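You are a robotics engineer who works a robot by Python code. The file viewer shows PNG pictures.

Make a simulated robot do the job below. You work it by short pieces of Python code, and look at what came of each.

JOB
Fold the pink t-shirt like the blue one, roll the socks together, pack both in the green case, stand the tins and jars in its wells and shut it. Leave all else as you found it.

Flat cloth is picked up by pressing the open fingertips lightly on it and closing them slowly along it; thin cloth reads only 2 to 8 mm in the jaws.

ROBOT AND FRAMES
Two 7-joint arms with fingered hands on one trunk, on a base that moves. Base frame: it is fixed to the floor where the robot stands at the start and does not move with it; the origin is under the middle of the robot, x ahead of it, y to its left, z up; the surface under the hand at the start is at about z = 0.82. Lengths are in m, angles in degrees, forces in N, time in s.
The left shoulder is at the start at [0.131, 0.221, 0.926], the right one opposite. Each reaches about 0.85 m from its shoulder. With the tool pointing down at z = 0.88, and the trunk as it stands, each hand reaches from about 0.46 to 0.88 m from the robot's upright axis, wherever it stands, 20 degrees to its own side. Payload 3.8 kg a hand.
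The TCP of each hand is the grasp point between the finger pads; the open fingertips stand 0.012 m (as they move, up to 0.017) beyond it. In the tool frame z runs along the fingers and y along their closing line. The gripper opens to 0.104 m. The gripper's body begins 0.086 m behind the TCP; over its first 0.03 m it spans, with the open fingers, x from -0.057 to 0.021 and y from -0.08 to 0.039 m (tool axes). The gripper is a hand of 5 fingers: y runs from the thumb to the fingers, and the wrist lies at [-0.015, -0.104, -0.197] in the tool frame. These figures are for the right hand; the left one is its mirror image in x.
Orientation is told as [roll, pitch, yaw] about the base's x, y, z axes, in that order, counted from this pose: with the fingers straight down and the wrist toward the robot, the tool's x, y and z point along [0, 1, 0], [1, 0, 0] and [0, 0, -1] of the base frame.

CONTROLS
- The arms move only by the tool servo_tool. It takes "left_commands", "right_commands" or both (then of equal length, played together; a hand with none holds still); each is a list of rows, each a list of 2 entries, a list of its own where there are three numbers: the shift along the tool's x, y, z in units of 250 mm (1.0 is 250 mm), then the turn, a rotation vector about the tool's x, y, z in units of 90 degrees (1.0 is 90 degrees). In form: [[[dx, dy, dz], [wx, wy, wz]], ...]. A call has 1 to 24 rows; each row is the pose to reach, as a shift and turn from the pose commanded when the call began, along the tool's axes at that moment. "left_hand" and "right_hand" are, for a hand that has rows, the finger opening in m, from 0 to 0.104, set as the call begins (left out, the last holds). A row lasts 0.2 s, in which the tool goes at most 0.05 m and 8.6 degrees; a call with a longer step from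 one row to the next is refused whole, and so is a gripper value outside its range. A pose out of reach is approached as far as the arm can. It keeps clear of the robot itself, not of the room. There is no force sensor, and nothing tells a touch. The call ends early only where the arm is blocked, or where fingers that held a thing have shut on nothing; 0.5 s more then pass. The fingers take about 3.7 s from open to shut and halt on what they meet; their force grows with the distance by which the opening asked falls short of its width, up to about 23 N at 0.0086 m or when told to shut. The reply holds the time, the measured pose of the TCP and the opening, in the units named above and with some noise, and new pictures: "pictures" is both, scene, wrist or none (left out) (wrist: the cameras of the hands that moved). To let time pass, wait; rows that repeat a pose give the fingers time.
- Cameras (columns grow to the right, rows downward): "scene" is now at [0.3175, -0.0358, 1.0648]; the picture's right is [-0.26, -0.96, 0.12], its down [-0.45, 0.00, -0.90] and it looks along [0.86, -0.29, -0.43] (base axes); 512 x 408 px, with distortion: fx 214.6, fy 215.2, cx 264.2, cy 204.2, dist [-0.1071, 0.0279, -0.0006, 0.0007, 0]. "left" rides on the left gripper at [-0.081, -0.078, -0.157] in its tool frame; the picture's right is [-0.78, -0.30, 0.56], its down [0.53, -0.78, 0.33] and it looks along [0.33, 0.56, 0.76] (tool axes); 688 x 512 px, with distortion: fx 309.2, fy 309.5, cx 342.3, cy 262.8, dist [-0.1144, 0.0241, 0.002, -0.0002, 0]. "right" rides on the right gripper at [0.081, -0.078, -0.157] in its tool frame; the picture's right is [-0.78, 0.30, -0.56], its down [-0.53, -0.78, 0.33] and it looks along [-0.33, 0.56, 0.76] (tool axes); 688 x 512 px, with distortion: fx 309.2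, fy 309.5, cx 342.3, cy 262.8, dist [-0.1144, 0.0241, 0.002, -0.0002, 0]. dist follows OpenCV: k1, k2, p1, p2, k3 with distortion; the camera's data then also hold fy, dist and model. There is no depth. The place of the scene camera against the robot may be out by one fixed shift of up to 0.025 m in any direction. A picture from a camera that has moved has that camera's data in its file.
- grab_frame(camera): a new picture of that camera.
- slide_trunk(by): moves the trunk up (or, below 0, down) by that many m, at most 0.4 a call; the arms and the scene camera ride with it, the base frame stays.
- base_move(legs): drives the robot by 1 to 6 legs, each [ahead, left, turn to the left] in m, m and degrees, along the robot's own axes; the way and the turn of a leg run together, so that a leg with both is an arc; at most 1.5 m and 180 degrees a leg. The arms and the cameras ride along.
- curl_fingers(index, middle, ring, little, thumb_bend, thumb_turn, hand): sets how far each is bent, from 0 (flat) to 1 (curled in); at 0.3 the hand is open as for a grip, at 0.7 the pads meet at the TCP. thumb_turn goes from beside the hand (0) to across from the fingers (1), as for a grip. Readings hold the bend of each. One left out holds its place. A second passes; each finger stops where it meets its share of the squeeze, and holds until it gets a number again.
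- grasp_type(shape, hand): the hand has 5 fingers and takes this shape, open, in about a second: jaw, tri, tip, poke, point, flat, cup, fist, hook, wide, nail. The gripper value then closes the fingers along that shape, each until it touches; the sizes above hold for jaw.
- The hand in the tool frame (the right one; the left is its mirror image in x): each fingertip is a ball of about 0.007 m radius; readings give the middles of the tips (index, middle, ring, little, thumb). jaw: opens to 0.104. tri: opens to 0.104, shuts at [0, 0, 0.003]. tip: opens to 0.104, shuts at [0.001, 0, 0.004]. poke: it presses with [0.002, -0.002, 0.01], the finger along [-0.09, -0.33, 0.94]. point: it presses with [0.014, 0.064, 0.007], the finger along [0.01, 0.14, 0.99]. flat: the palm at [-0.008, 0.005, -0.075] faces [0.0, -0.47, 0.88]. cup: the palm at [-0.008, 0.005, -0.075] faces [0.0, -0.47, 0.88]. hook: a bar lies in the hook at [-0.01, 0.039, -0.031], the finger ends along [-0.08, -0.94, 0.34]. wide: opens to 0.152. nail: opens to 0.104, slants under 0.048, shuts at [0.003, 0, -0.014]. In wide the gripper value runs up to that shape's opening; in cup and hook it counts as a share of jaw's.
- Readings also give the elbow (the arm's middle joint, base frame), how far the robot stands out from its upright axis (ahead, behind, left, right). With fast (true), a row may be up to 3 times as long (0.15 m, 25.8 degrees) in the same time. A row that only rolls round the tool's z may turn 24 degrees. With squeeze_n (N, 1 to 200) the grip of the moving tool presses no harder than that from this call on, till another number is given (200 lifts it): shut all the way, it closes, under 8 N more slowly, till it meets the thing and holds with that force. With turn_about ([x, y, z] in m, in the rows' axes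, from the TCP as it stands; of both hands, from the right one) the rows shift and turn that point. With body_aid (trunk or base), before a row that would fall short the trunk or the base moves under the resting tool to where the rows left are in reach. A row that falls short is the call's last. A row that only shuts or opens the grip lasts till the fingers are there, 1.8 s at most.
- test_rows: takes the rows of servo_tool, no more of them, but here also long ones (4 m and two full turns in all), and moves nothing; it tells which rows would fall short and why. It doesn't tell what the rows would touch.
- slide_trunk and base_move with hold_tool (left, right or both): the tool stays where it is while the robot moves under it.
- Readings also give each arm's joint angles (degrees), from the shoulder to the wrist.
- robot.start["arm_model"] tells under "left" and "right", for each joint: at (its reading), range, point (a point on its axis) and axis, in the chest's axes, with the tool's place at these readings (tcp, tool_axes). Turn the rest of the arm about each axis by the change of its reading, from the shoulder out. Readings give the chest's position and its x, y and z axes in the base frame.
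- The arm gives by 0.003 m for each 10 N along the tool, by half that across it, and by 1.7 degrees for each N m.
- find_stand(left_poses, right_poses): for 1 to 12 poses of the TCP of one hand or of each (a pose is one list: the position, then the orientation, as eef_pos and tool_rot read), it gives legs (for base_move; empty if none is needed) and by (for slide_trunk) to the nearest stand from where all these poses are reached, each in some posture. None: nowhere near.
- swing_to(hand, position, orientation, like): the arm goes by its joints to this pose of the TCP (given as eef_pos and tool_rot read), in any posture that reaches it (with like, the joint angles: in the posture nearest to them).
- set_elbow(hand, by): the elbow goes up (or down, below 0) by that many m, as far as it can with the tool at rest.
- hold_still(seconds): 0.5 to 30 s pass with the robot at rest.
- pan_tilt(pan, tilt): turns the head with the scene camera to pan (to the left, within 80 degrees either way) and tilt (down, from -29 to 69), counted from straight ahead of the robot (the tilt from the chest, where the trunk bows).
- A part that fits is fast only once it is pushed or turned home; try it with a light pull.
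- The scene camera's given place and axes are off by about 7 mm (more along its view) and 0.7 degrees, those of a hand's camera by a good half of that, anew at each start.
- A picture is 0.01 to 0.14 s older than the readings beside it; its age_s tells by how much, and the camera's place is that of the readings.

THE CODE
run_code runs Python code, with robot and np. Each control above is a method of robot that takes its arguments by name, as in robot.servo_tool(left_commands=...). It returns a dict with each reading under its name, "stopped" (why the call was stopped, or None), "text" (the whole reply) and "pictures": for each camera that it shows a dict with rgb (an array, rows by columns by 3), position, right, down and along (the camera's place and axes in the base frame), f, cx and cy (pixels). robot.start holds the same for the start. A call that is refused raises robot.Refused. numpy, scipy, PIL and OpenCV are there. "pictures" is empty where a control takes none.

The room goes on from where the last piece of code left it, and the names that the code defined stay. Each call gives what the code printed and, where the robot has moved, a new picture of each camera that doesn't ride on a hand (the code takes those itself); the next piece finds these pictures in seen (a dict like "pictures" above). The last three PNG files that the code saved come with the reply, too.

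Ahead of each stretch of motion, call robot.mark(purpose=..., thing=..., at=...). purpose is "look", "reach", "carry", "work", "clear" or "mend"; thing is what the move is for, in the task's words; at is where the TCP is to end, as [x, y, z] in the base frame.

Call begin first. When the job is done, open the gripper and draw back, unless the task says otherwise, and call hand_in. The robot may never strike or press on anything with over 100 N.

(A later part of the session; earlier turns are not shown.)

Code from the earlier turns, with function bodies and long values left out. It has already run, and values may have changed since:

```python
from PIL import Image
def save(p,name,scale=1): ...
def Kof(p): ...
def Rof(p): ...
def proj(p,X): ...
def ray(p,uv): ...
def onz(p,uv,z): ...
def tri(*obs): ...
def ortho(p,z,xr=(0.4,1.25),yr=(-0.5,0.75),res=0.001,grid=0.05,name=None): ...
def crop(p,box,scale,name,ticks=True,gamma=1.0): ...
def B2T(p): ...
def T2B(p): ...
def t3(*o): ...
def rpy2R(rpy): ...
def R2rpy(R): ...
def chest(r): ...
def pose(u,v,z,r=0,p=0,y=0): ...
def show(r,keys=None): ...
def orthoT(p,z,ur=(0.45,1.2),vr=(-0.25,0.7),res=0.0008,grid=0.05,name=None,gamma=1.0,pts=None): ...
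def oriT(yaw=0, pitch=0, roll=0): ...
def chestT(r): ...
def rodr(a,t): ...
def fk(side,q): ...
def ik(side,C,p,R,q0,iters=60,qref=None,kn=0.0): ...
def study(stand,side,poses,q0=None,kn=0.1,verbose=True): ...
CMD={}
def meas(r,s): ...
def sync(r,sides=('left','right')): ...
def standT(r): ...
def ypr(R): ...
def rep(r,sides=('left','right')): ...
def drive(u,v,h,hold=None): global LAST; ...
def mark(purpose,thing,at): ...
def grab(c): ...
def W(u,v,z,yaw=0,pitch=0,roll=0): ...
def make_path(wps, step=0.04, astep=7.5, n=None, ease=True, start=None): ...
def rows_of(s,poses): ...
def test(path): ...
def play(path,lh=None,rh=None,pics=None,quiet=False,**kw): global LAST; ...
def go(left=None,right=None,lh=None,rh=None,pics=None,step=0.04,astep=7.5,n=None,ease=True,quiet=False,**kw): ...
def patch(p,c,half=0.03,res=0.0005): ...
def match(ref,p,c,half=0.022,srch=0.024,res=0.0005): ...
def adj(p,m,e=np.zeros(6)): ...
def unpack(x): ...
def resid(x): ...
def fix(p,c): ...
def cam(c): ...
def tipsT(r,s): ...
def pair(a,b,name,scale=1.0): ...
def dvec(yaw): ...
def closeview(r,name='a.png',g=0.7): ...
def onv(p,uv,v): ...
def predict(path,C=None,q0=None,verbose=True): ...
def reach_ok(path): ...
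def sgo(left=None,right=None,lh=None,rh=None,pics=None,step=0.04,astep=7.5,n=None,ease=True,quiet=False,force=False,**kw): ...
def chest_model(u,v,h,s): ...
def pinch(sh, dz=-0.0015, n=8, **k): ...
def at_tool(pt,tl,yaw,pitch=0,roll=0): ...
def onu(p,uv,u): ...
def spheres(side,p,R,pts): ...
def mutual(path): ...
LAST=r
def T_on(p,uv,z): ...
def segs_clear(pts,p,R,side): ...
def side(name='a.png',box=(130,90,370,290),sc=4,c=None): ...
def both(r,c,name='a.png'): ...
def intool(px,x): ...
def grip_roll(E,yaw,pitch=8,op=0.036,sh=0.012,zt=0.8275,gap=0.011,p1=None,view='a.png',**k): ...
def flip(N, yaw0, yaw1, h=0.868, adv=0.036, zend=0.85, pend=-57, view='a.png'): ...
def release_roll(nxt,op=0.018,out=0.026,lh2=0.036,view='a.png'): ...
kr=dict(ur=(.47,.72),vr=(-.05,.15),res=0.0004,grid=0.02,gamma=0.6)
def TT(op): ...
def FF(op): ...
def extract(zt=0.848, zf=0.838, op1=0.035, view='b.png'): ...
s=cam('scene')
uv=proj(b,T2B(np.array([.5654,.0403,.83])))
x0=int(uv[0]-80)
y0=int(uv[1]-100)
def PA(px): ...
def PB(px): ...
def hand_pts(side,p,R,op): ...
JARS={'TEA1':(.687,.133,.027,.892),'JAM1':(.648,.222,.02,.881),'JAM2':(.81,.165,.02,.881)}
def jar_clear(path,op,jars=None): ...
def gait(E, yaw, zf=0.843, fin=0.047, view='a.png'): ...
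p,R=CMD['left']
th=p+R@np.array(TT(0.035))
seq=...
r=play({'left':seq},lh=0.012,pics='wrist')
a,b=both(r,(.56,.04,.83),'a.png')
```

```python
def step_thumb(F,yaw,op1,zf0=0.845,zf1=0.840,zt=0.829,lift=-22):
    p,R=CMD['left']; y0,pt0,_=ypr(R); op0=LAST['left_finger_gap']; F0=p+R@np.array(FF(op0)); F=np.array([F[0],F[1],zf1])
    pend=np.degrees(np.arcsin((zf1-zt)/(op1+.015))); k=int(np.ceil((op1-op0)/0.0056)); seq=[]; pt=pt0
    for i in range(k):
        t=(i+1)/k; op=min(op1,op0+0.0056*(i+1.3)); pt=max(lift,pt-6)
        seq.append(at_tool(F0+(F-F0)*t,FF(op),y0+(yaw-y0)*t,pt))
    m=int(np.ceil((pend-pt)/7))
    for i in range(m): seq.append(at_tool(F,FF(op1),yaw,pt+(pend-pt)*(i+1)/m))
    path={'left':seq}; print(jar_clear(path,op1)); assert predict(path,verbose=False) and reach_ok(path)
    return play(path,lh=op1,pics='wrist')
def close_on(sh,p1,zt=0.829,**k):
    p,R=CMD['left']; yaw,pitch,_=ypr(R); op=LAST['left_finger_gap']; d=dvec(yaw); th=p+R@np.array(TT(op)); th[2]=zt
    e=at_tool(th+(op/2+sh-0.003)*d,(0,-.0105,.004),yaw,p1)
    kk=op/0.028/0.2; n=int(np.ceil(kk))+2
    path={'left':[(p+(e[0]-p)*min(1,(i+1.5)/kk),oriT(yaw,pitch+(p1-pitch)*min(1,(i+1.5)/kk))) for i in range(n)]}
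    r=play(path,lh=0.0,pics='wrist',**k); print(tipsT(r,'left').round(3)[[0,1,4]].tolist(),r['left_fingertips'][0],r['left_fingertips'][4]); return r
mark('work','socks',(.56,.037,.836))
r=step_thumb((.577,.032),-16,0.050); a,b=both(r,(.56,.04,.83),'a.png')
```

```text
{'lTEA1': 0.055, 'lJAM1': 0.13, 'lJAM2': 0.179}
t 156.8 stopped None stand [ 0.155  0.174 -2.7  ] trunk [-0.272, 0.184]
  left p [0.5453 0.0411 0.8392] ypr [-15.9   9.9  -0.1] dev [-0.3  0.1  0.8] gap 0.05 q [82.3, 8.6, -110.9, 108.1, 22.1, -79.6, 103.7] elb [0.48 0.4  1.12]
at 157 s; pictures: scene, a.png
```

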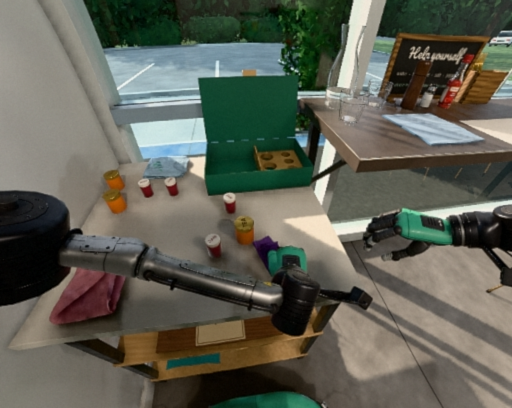

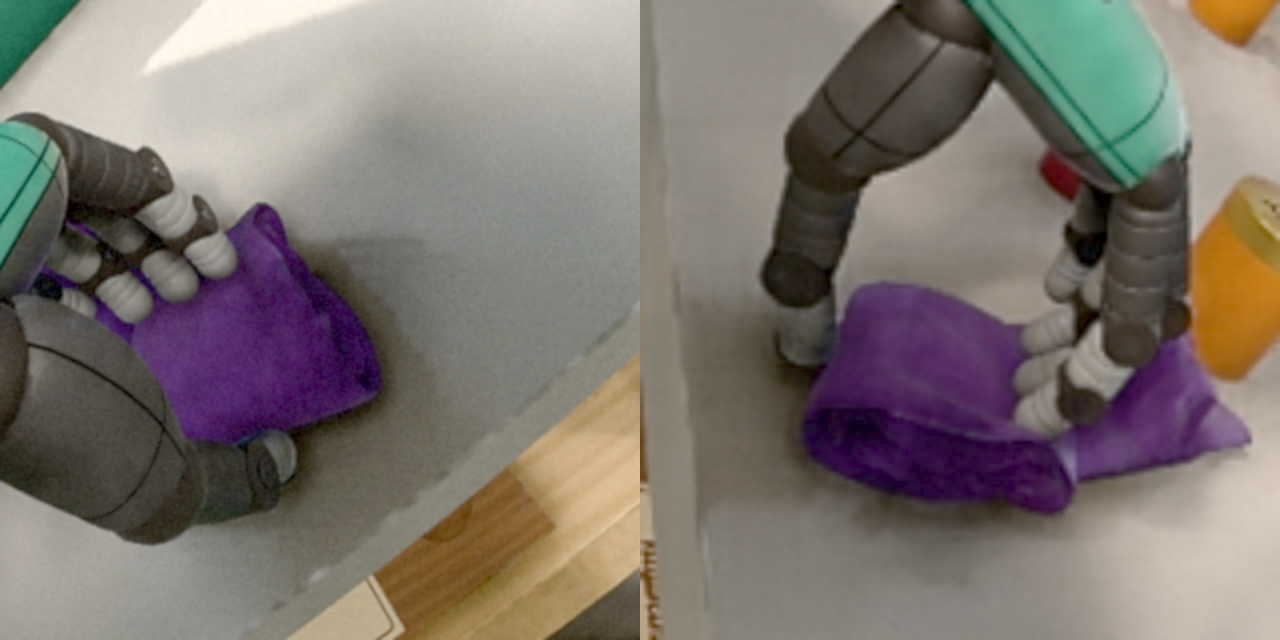

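```python
r=close_on(0.016,9,zt=0.830); a,b=both(r,(.56,.04,.83),'a.png')
def flip_wps(N,yaw0,yaw1,h=0.868,adv=0.036,zend=0.85,pend=-50):
    d=dvec(yaw1); p0=CMD['left'][0]; N=np.array([N[0],N[1],0]); m=(p0+N)/2; pit0=ypr(CMD['left'][1])[1]
    return [W(m[0],m[1],p0[2]+0.7*(h-p0[2]),(2*yaw0+yaw1)/3,pit0-14),W(N[0],N[1],h,(yaw0+3*yaw1)/4,pend*0.5),W(*(N+0.55*adv*d)[:2],h-0.004,yaw1,pend+8),W(*(N+adv*d)[:2],zend,yaw1,pend)]
for N,y1,pe in [((.525,.0),20,-45),((.52,-.015),24,-45),((.52,-.03),28,-45)]:
    path=make_path({'left':flip_wps(N,-16,y1,0.87,0.036,0.851,pe)},step=0.02)
    print(N,jar_clear(path,0.0),mutual(path).min()); predict(path)
```

```text
t 159.4 stopped None stand [ 0.155  0.174 -2.7  ] trunk [-0.272, 0.184]
  left p [0.562  0.0362 0.8389] ypr [-16.    9.3  -0.1] dev [ 0.7 -0.3  3.3] gap 0.0044 q [83.0, 8.2, -110.5, 104.7, 24.0, -76.5, 102.0] elb [0.49 0.4  1.12]
[[0.57, 0.032, 0.837], [0.573, 0.045, 0.837], [0.552, 0.039, 0.834]] [-0.0022, 0.0083, 0.0035] [0.0, -0.0113, 0.0034]
(0.525, 0.0) {'lTEA1': 0.047, 'lJAM1': 0.112, 'lJAM2': 0.178} 0.04
left 11 rows; err 0.000 mg 20 min clr wall,counter,table [0.2  0.08 0.06] end q [ 72.  -2. -82.  65.  74. -88.  88.] elb [0.47 0.34 1.09]
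(0.52, -0.015) {'lTEA1': 0.061, 'lJAM1': 0.123, 'lJAM2': 0.191} 0.03
left 11 rows; err 0.000 mg 17 min clr wall,counter,table [0.2  0.08 0.06] end q [ 71.  -3. -80.  65.  71. -89.  93.] elb [0.46 0.34 1.08]
(0.52, -0.03) {'lTEA1': 0.072, 'lJAM1': 0.133, 'lJAM2': 0.201} 0.02
left 11 rows; err 0.000 mg 13 min clr wall,counter,table [0.2  0.07 0.06] end q [ 70.  -5. -79.  64.  70. -89.  97.] elb [0.46 0.33 1.08]
at 159 s; pictures: scene, a.png
```

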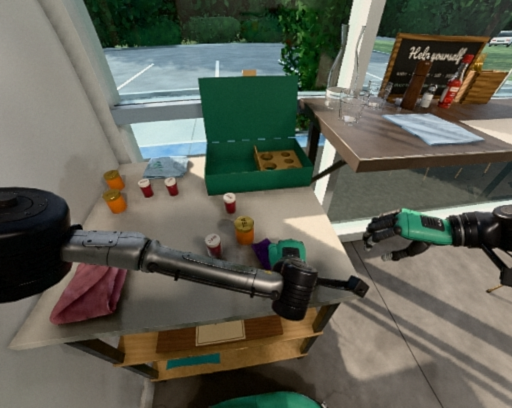

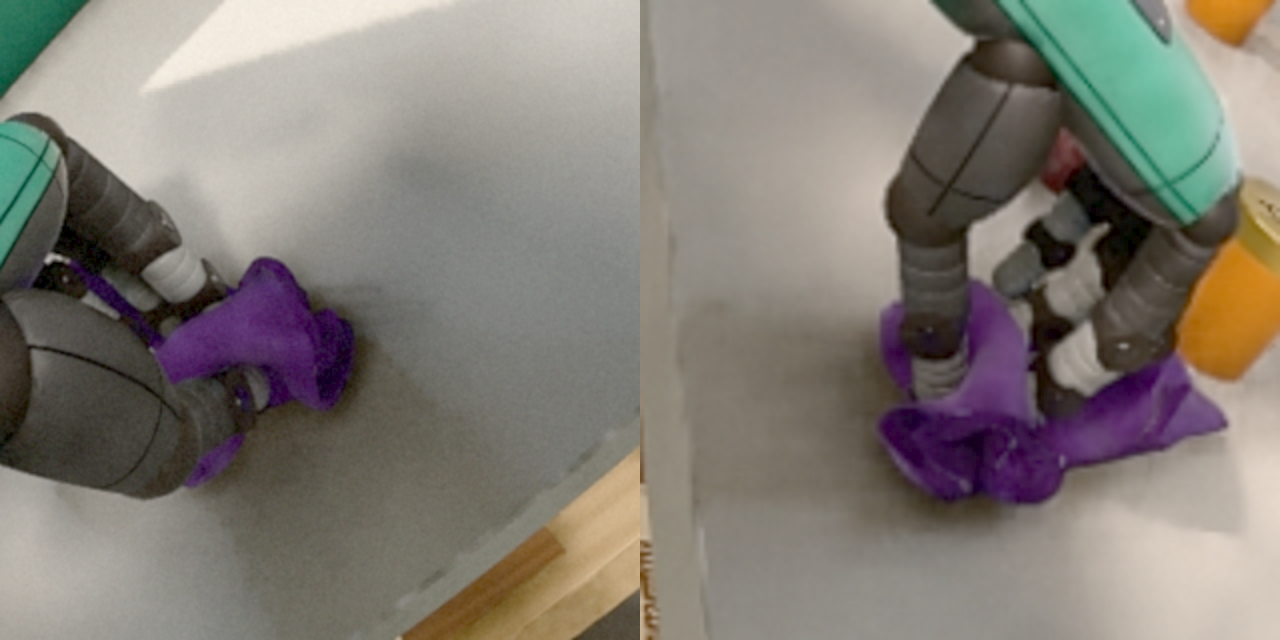

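```python
Lw=flip_wps((.528,.012),-16,24,0.872,0.040,0.853,-50)
path=make_path({'left':Lw},step=0.02); print(jar_clear(path,0.0),mutual(path).min())
r=sgo(left=Lw,step=0.02,pics='wrist'); a,b=both(r,(.56,.03,.83),'a.png')
s=cam('scene'); crop(s,(220,200,340,320),5,'b.png',gamma=0.7)
```

```text
{'lTEA1': 0.033, 'lJAM1': 0.09, 'lJAM2': 0.167} 0.05
left 11 rows; err 0.000 mg 22 min clr wall,counter,table [0.2  0.1  0.06] end q [ 71.   1. -79.  65.  77. -89.  88.] elb [0.47 0.36 1.08]
t 162.1 stopped None stand [ 0.155  0.174 -2.7  ] trunk [-0.272, 0.184]
  left p [0.5643 0.029  0.8534] ypr [ 24.  -50.2   0.1] dev [-0.2  0.8  0.4] gap 0.0 q [70.3, 1.4, -78.2, 65.1, 76.1, -89.6, 87.9] elb [0.47 0.36 1.08]
at 163 s; pictures: scene, a.png, b.png
```

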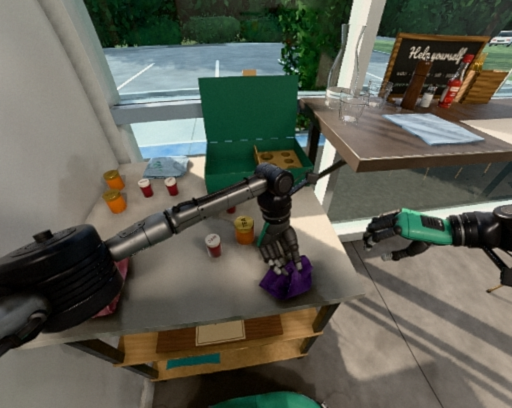

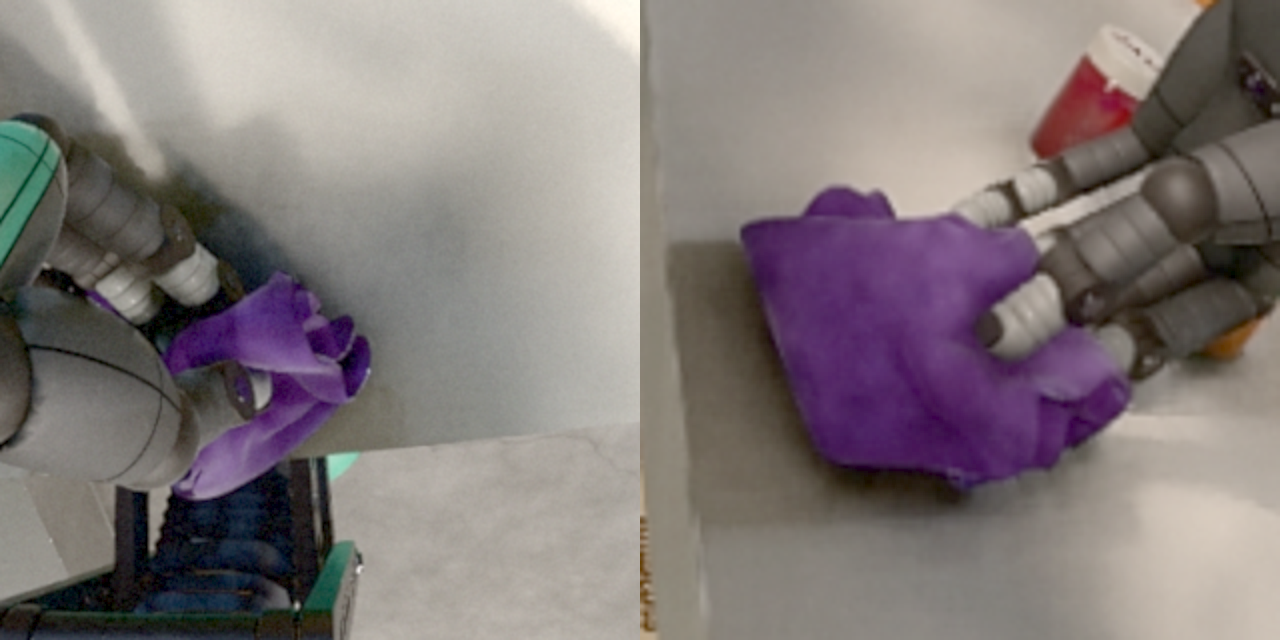

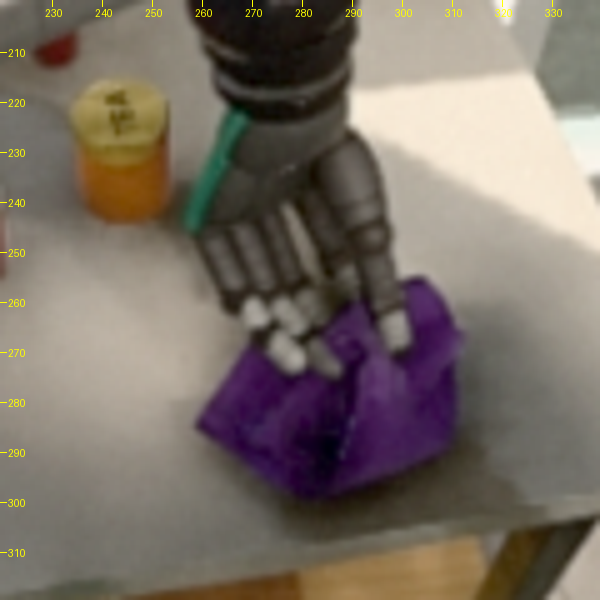

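```python
kr=dict(ur=(.46,.68),vr=(-.05,.15),res=0.0004,grid=0.02,gamma=0.55)
ss=[cam('scene')['rgb'].astype(np.float32) for _ in range(4)]; s=cam('scene'); s['rgb']=np.mean(ss,0).astype(np.uint8)
Image.fromarray(np.hstack([orthoT(a,0.83,**kr),orthoT(b,0.83,**kr),orthoT(s,0.83,**kr)])).save('b.png')
```

```text
at 164 s; pictures: b.png
```

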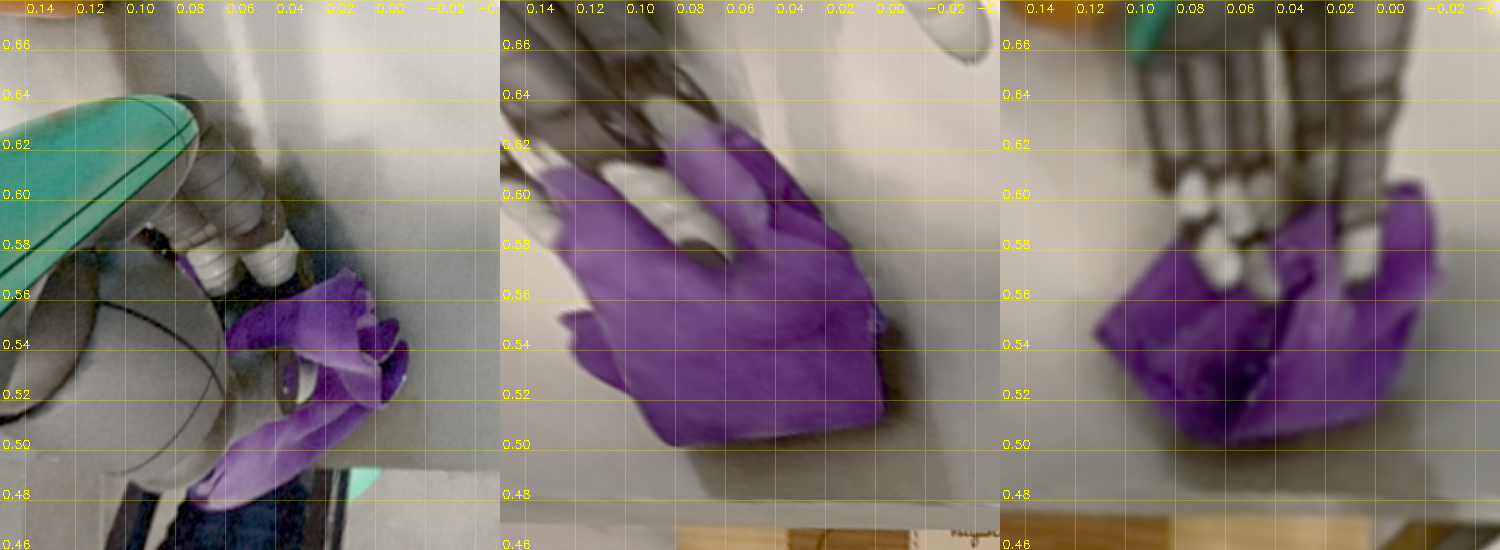

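```python
piv=np.array([.503,.063]); h0=np.array([.564,.029])
def swing(ang,z,pt,sc=1.0):
    c,s_=np.cos(np.radians(ang)),np.sin(np.radians(ang)); q=piv+sc*np.array([[c,-s_],[s_,c]])@(h0-piv); return W(q[0],q[1],z,24+ang*0.85,pt)
Lw=[swing(18,.860,-40,0.98),swing(36,.860,-30,0.96),swing(52,.856,-24,0.94)]
path=make_path({'left':Lw},step=0.012,astep=6); print(jar_clear(path,0.0),jar_clear({'left':path['left'][-1:]},0.035),mutual(path).min())
r=sgo(left=Lw,step=0.012,astep=6,pics='wrist'); a,b=both(r,(.56,.05,.83),'a.png')
s=cam('scene'); Image.fromarray(np.hstack([orthoT(a,0.83,**kr),orthoT(b,0.83,**kr),orthoT(s,0.83,**kr)])).save('b.png')
```

```text
{'lTEA1': 0.033, 'lJAM1': 0.073, 'lJAM2': 0.164} {'lTEA1': 0.061, 'lJAM1': 0.076, 'lJAM2': 0.192} 0.12
left 10 rows; err 0.000 mg 12 min clr wall,counter,table [0.19 0.11 0.06] end q [  71.    9.  -84.   90.   60. -103.  149.] elb [0.47 0.4  1.08]
t 166.0 stopped None stand [ 0.155  0.174 -2.7  ] trunk [-0.272, 0.184]
  left p [0.5637 0.0889 0.8559] ypr [ 68.5 -23.9   0.1] dev [ 0.3  0.4 -0.1] gap 0.0 q [71.4, 9.4, -84.2, 90.2, 60.0, -103.0, 149.6] elb [0.47 0.4  1.08]
at 166 s; pictures: scene, a.png, b.png
```

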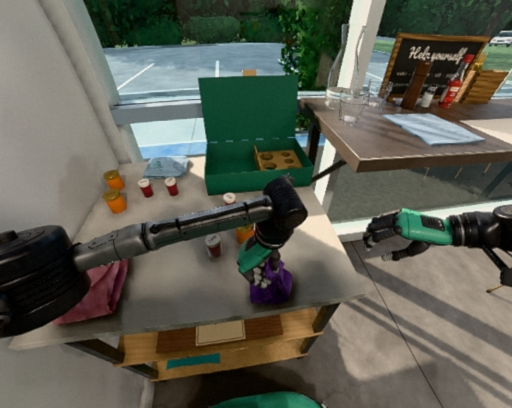

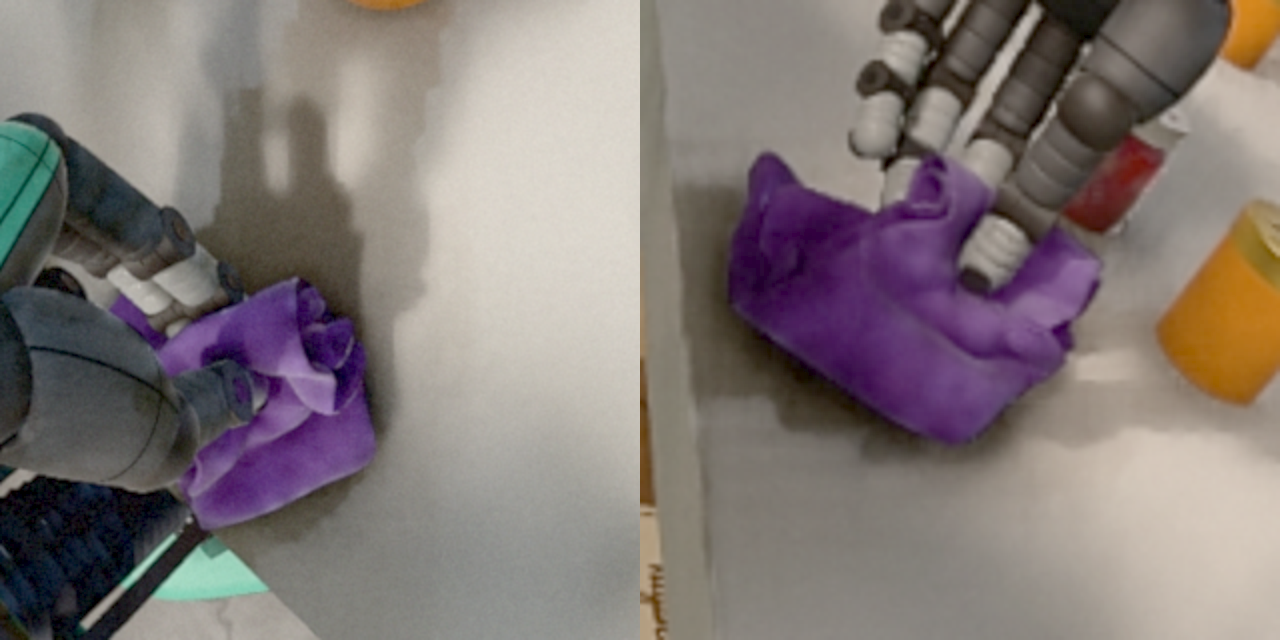

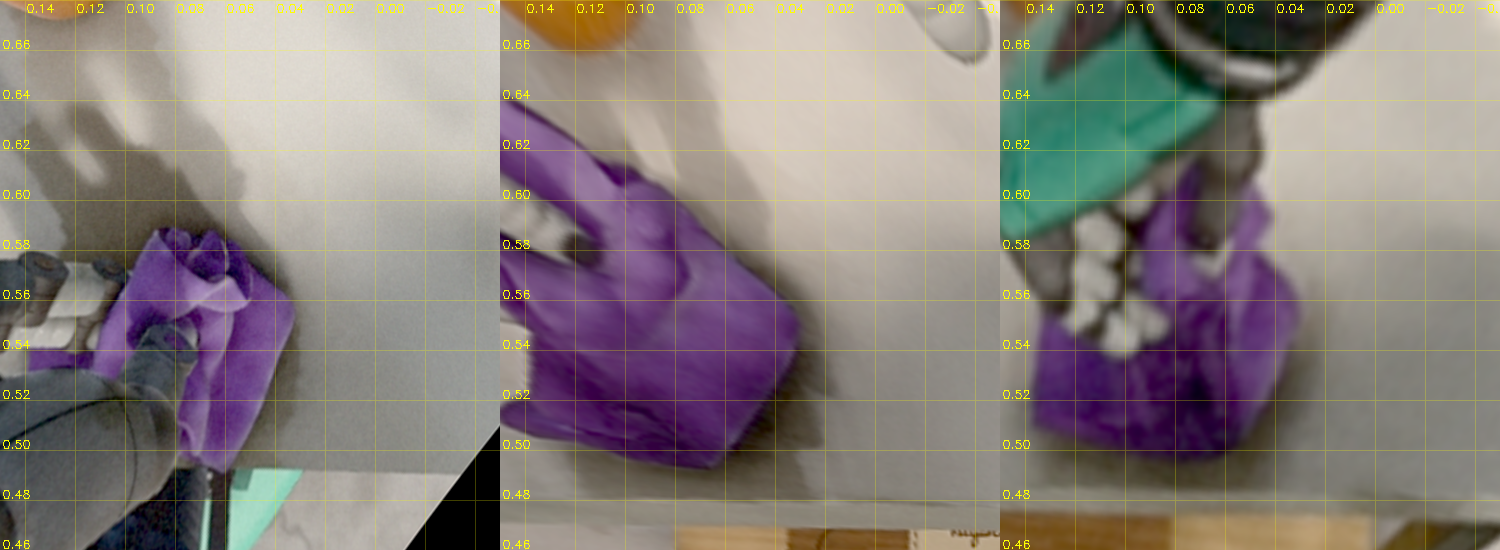

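```python
r=sgo(left=[W(.550,.094,.851,68,-30)],step=0.008,quiet=True)
a,b=extract(zt=0.850,zf=0.838,op1=0.036,view='a.png')
kr=dict(ur=(.46,.66),vr=(-.01,.19),res=0.0004,grid=0.02,gamma=0.55)
s=cam('scene'); Image.fromarray(np.hstack([orthoT(a,0.83,**kr),orthoT(b,0.83,**kr),orthoT(s,0.83,**kr)])).save('b.png')
```

```text
t 169.0 stopped None stand [ 0.155  0.174 -2.7  ] trunk [-0.272, 0.184]
  left p [0.555  0.1063 0.8482] ypr [ 68.  -13.7  -0.1] dev [-0.   0.   0.3] gap 0.0359 q [73.0, 6.8, -89.3, 90.5, 57.5, -109.1, 153.1] elb [0.47 0.39 1.09]
[[0.57, 0.126, 0.838], [0.553, 0.132, 0.839], [0.545, 0.082, 0.851]]
at 169 s; pictures: scene, a.png, b.png
```

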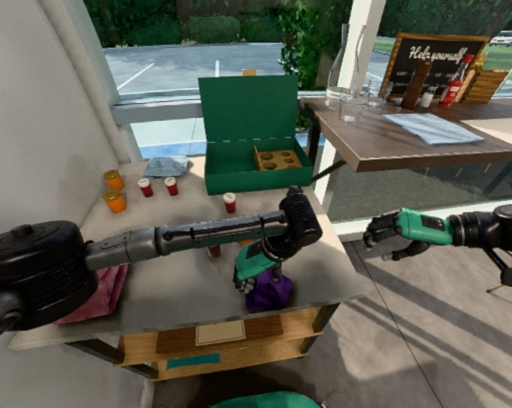

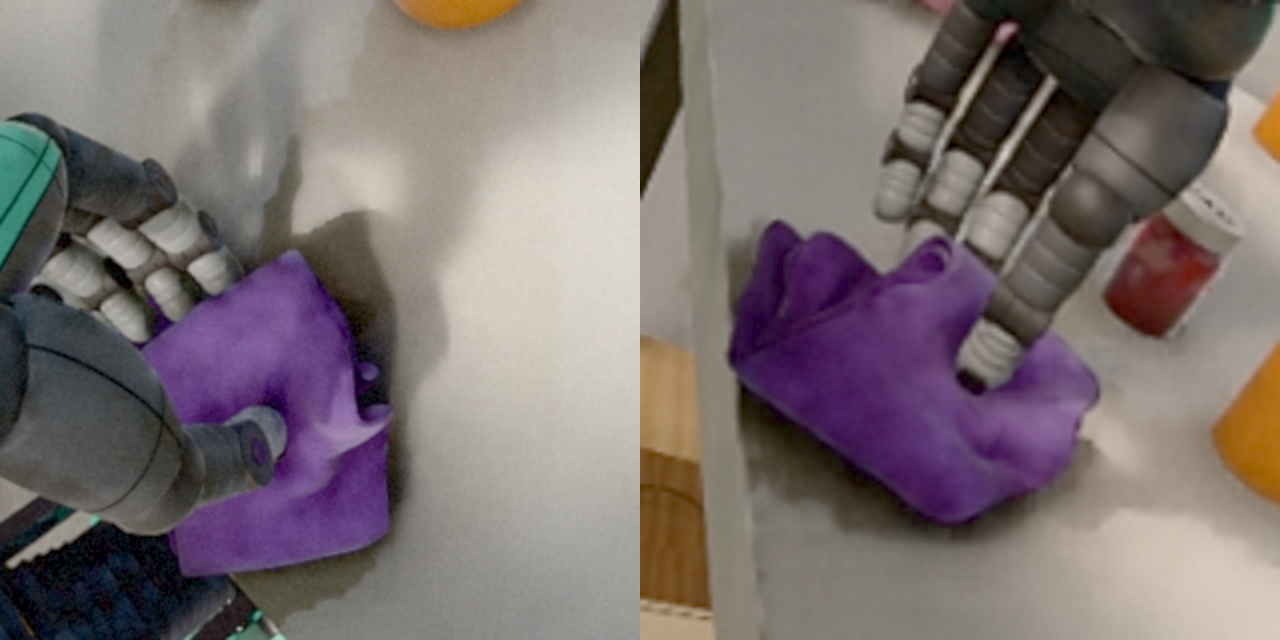

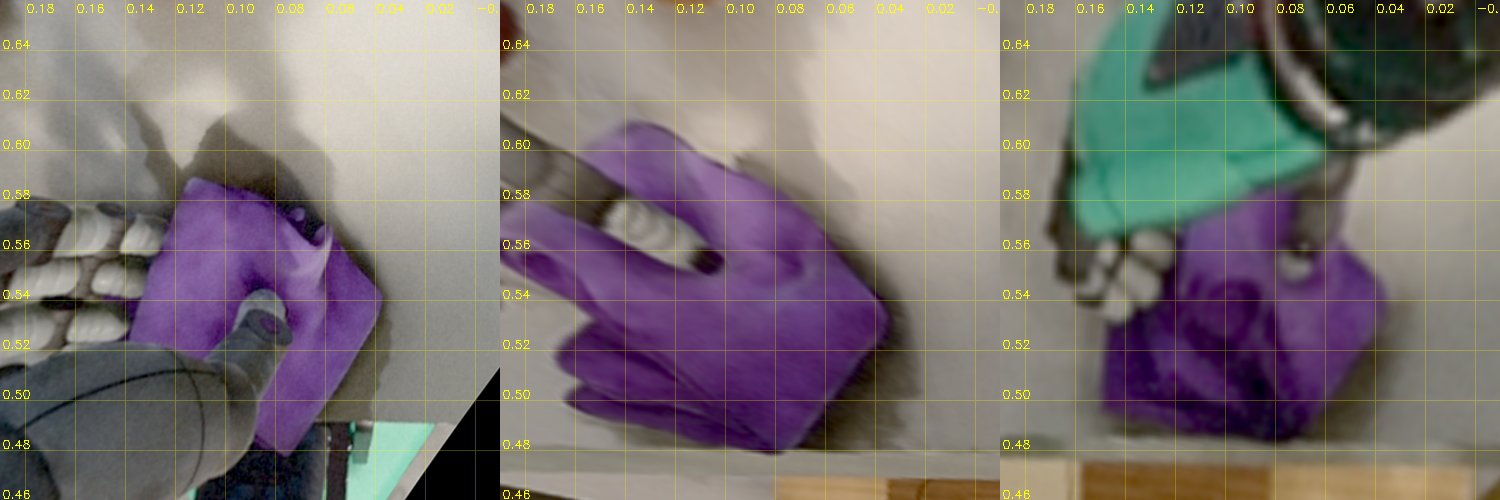

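```python
mark('work','socks',(.57,.045,.852))
p,R=CMD['left']
r=play({'left':[(p+np.array([0,0,-.003])*min(1,(i+1)/4)-0.004*dvec(68)*min(1,(i+1)/6),R) for i in range(9)]},lh=0.0,pics='wrist'); print(r['left_fingertips'][0],r['left_fingertips'][4])
a,b=both(r,(.56,.08,.83),'a.png')
Lw=[W(.568,.092,.860,45,-18),W(.585,.06,.862,0,-24),W(.575,.015,.862,-48,-30),W(.580,.03,.860,-30,-44),W(.578,.047,.853,-14,-54)]
path=make_path({'left':Lw},step=0.015,astep=7.5); print(jar_clear(path,0.0),mutual(path).min()); predict(path); print(reach_ok(path))
```

```text
t 171.3 stopped None stand [ 0.155  0.174 -2.7  ] trunk [-0.272, 0.184]
  left p [0.5536 0.103  0.8451] ypr [ 68.  -13.8  -0.1] dev [0.1 0.5 0.2] gap 0.0 q [72.7, 6.1, -89.5, 89.9, 57.2, -108.9, 153.2] elb [0.47 0.38 1.08]
[-0.0069, 0.0048, 0.0053] [-0.0007, -0.0132, 0.0039]
{'lTEA1': 0.026, 'lJAM1': 0.071, 'lJAM2': 0.136} 0.05
left 23 rows; err 0.000 mg 7 min clr wall,counter,table [0.19 0.08 0.05] end q [ 78. -16. -88.  33.  85. -94.  38.] elb [0.46 0.28 1.12]
True
at 173 s; pictures: scene, a.png
```

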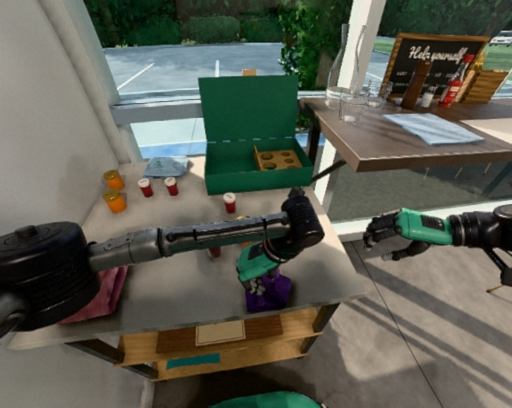

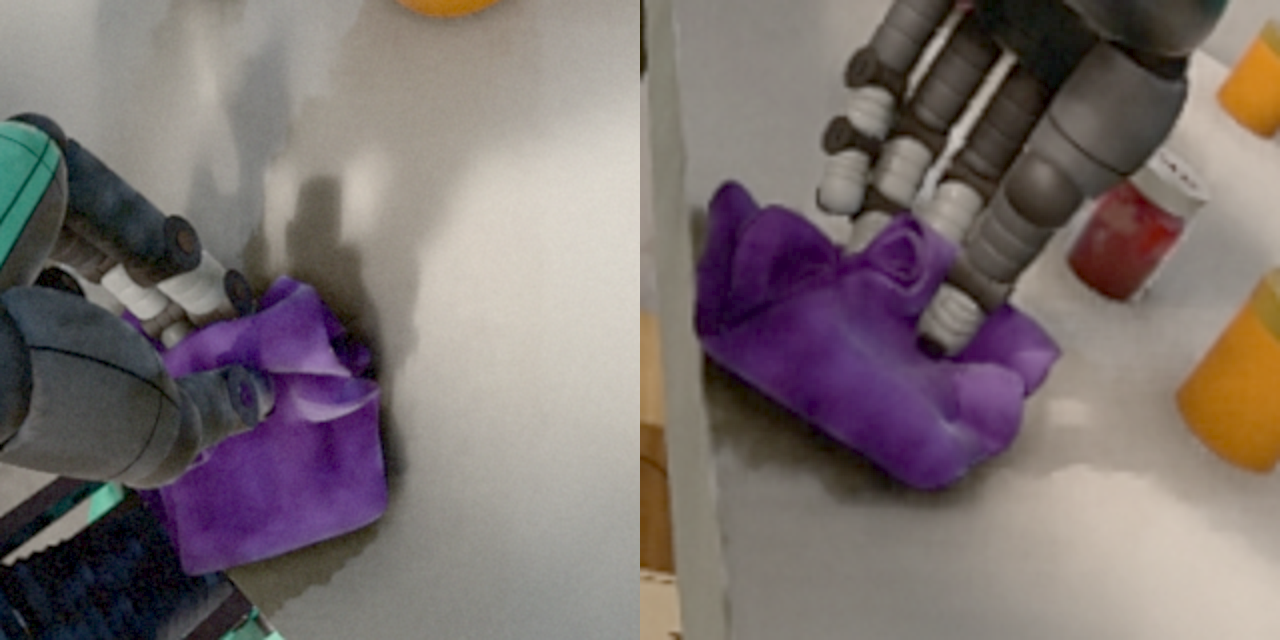

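```python
print(CMD['left'][0],ypr(CMD['left'][1]),LAST['time_s'])
mark('work','socks',(.578,.047,.853))
r=sgo(left=Lw,step=0.015,astep=7.5,pics='wrist'); a,b=both(r,(.56,.05,.83),'a.png')
kr=dict(ur=(.46,.68),vr=(-.05,.15),res=0.0004,grid=0.02,gamma=0.55)
s=cam('scene'); Image.fromarray(np.hstack([orthoT(a,0.83,**kr),orthoT(b,0.83,**kr),orthoT(s,0.83,**kr)])).save('b.png')
```

```text
[0.5535 0.1026 0.8449] [ 68.    -13.609   0.   ] 171.3
left 23 rows; err 0.000 mg 7 min clr wall,counter,table [0.19 0.08 0.05] end q [ 78. -16. -88.  33.  85. -94.  38.] elb [0.46 0.28 1.12]
t 178.4 stopped None stand [ 0.155  0.174 -2.7  ] trunk [-0.272, 0.184]
  left p [0.5787 0.0474 0.8531] ypr [-14.  -54.    0.1] dev [0.7 0.4 0.1] gap 0.0 q [77.1, -16.0, -85.0, 32.5, 82.5, -94.2, 37.3] elb [0.46 0.27 1.12]
at 178 s; pictures: scene, a.png, b.png
```

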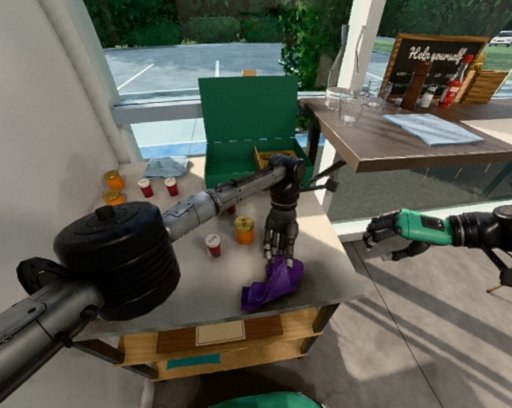

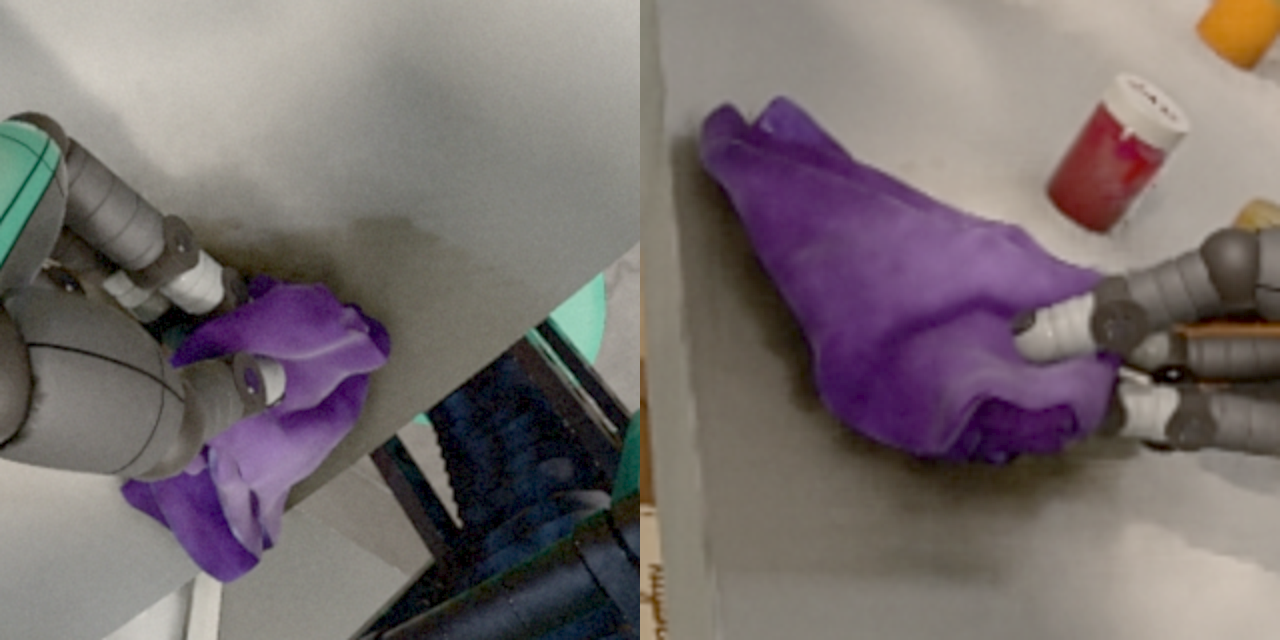

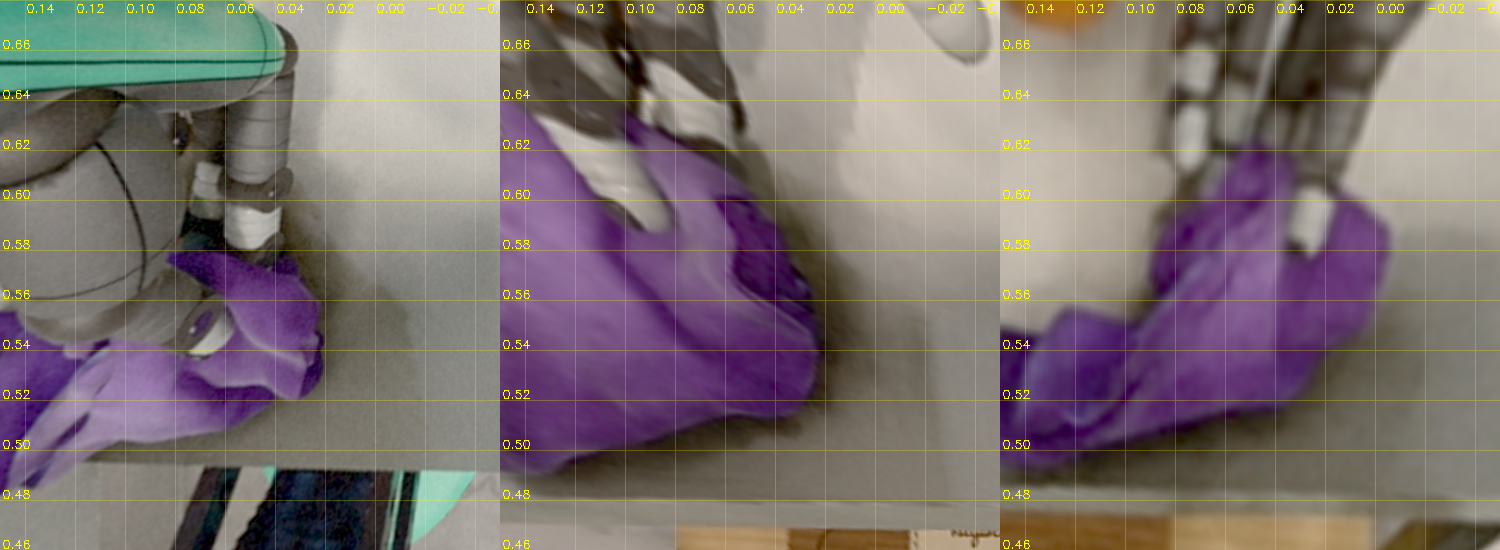

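```python
mark('mend','socks',(.625,.03,.975))
Lw=[W(.58,.05,.90,-12,-48),W(.625,.03,.975,-10,-32)]
path=make_path({'left':Lw},step=0.025); print(jar_clear(path,0.0),mutual(path).min())
r=sgo(left=Lw,step=0.025,pics='wrist')
a=fix(r['pictures']['left'],'left'); b=cam('right'); s=cam('scene')
pair(a,b,'a.png'); crop(s,(220,170,350,310),5,'b.png',gamma=0.7)
```

```text
{'lTEA1': 0.023, 'lJAM1': 0.113, 'lJAM2': 0.136} 0.08
left 7 rows; err 0.000 mg 10 min clr wall,counter,table [0.2  0.08 0.07] end q [ 90.  -4. -81.  61.  77. -92.  56.] elb [0.49 0.33 1.17]
t 180.2 stopped None stand [ 0.155  0.174 -2.7  ] trunk [-0.272, 0.184]
  left p [0.6253 0.0302 0.9749] ypr [-10.1 -31.9   0. ] dev [ 0.3  0.2 -0.1] gap 0.0 q [93.8, -3.6, -87.5, 60.9, 83.2, -88.8, 57.1] elb [0.49 0.33 1.19]
at 181 s; pictures: scene, a.png, b.png
```

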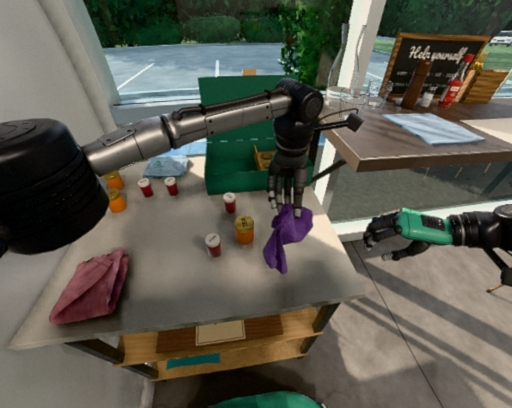

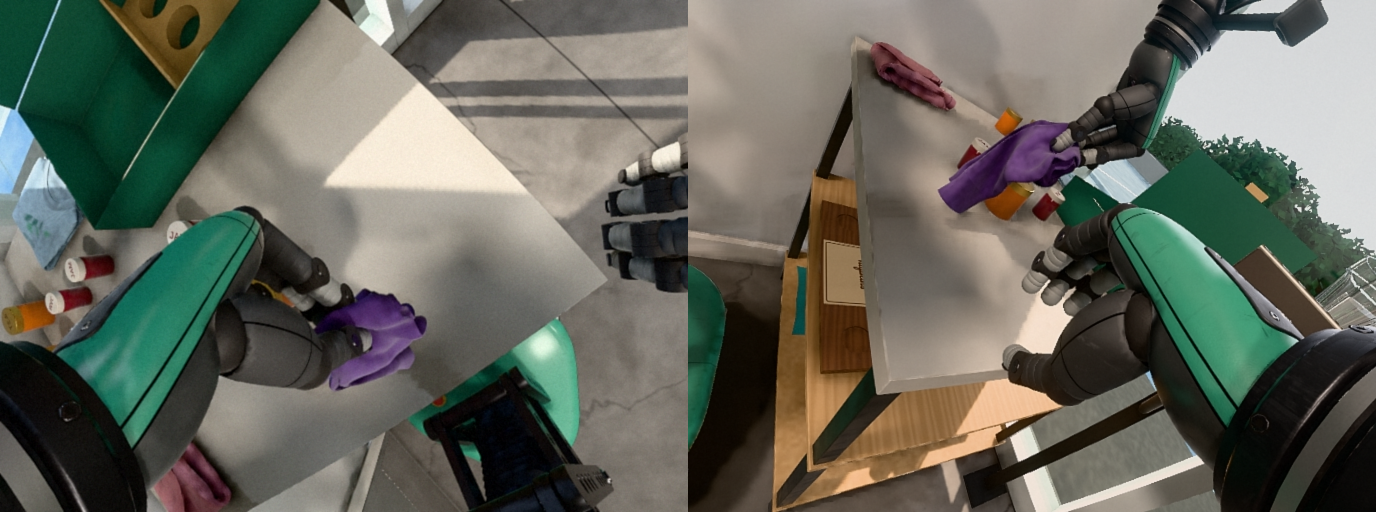

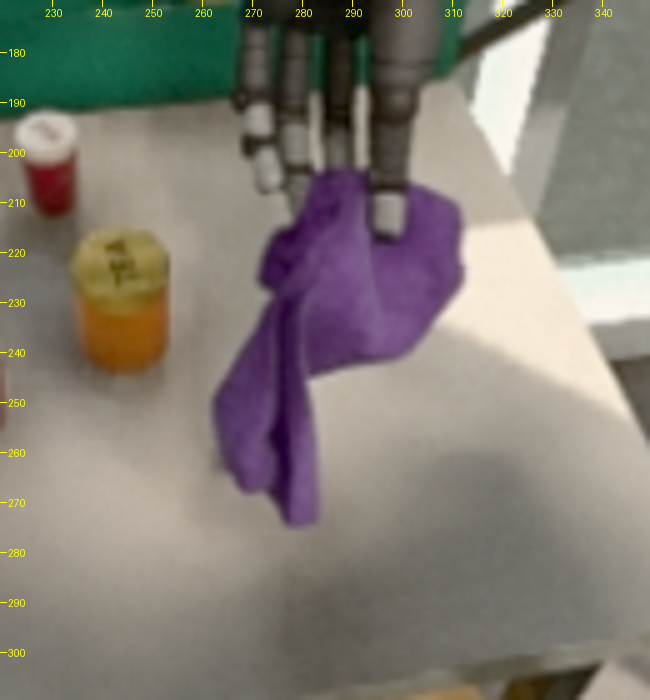

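```python
ps=cam('scene'); pl=cam('left'); pr=cam('right')
save(ps,'s.png'); save(pl,'l.png'); save(pr,'r.png')
rep(LAST)
```

```text
t 180.2 stopped None stand [ 0.155  0.174 -2.7  ] trunk [-0.272, 0.184]
  left p [0.6253 0.0302 0.9749] ypr [-10.1 -31.9   0. ] dev [ 0.3  0.2 -0.1] gap 0.0 q [93.8, -3.6, -87.5, 60.9, 83.2, -88.8, 57.1] elb [0.49 0.33 1.19]
  right p [ 0.5304 -0.139   0.9199] ypr [58.  25.   0.2] dev [ 0.4  1.  -0.1] gap 0.0359 q [46.2, 98.6, -69.8, 112.8, 165.0, -38.5, -101.8] elb [ 0.16 -0.34  1.22]
at 183 s; pictures: s.png, l.png, r.png
```

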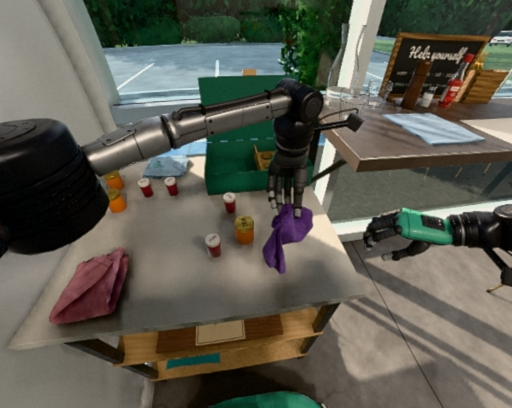

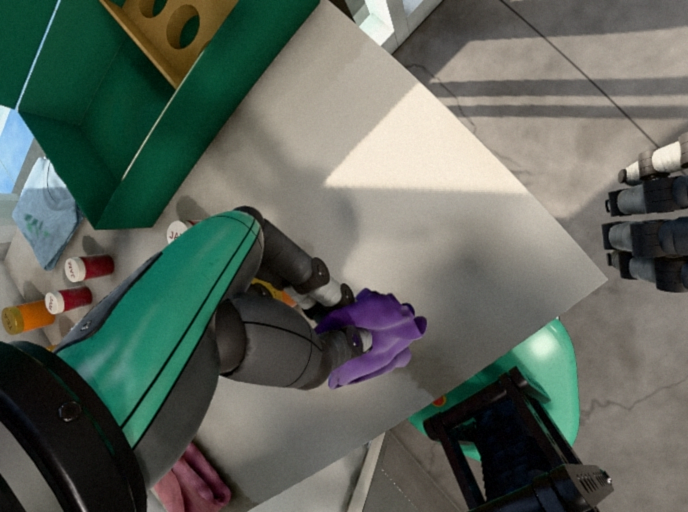

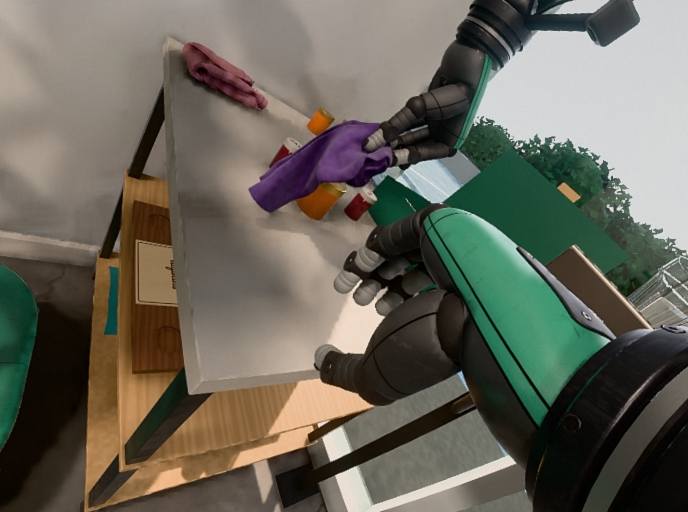

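```python
crop(ps,(240,170,340,290),7,'s.png',gamma=0.6)
crop(pl,(290,260,450,410),5,'l.png',gamma=0.6)
crop(pr,(235,90,415,230),5,'r.png',gamma=0.6)
for p in (ps,pl,pr): print(B2T(np.array(p['position'])).round(3), B2T(np.array(p['along'])).round(2), B2T(np.array(p['down'])).round(2))
```

```text
[0.315 0.152 1.299] [ 0.72 -0.15 -0.68] [-0.67  0.12 -0.74]
[ 0.629 -0.053  1.148] [ 0.12  0.32 -0.94] [-0.73  0.67  0.13]
[ 0.388 -0.217  1.031] [ 0.71  0.52 -0.46] [ 0.14 -0.76 -0.63]
at 183 s; pictures: s.png, l.png, r.png
```

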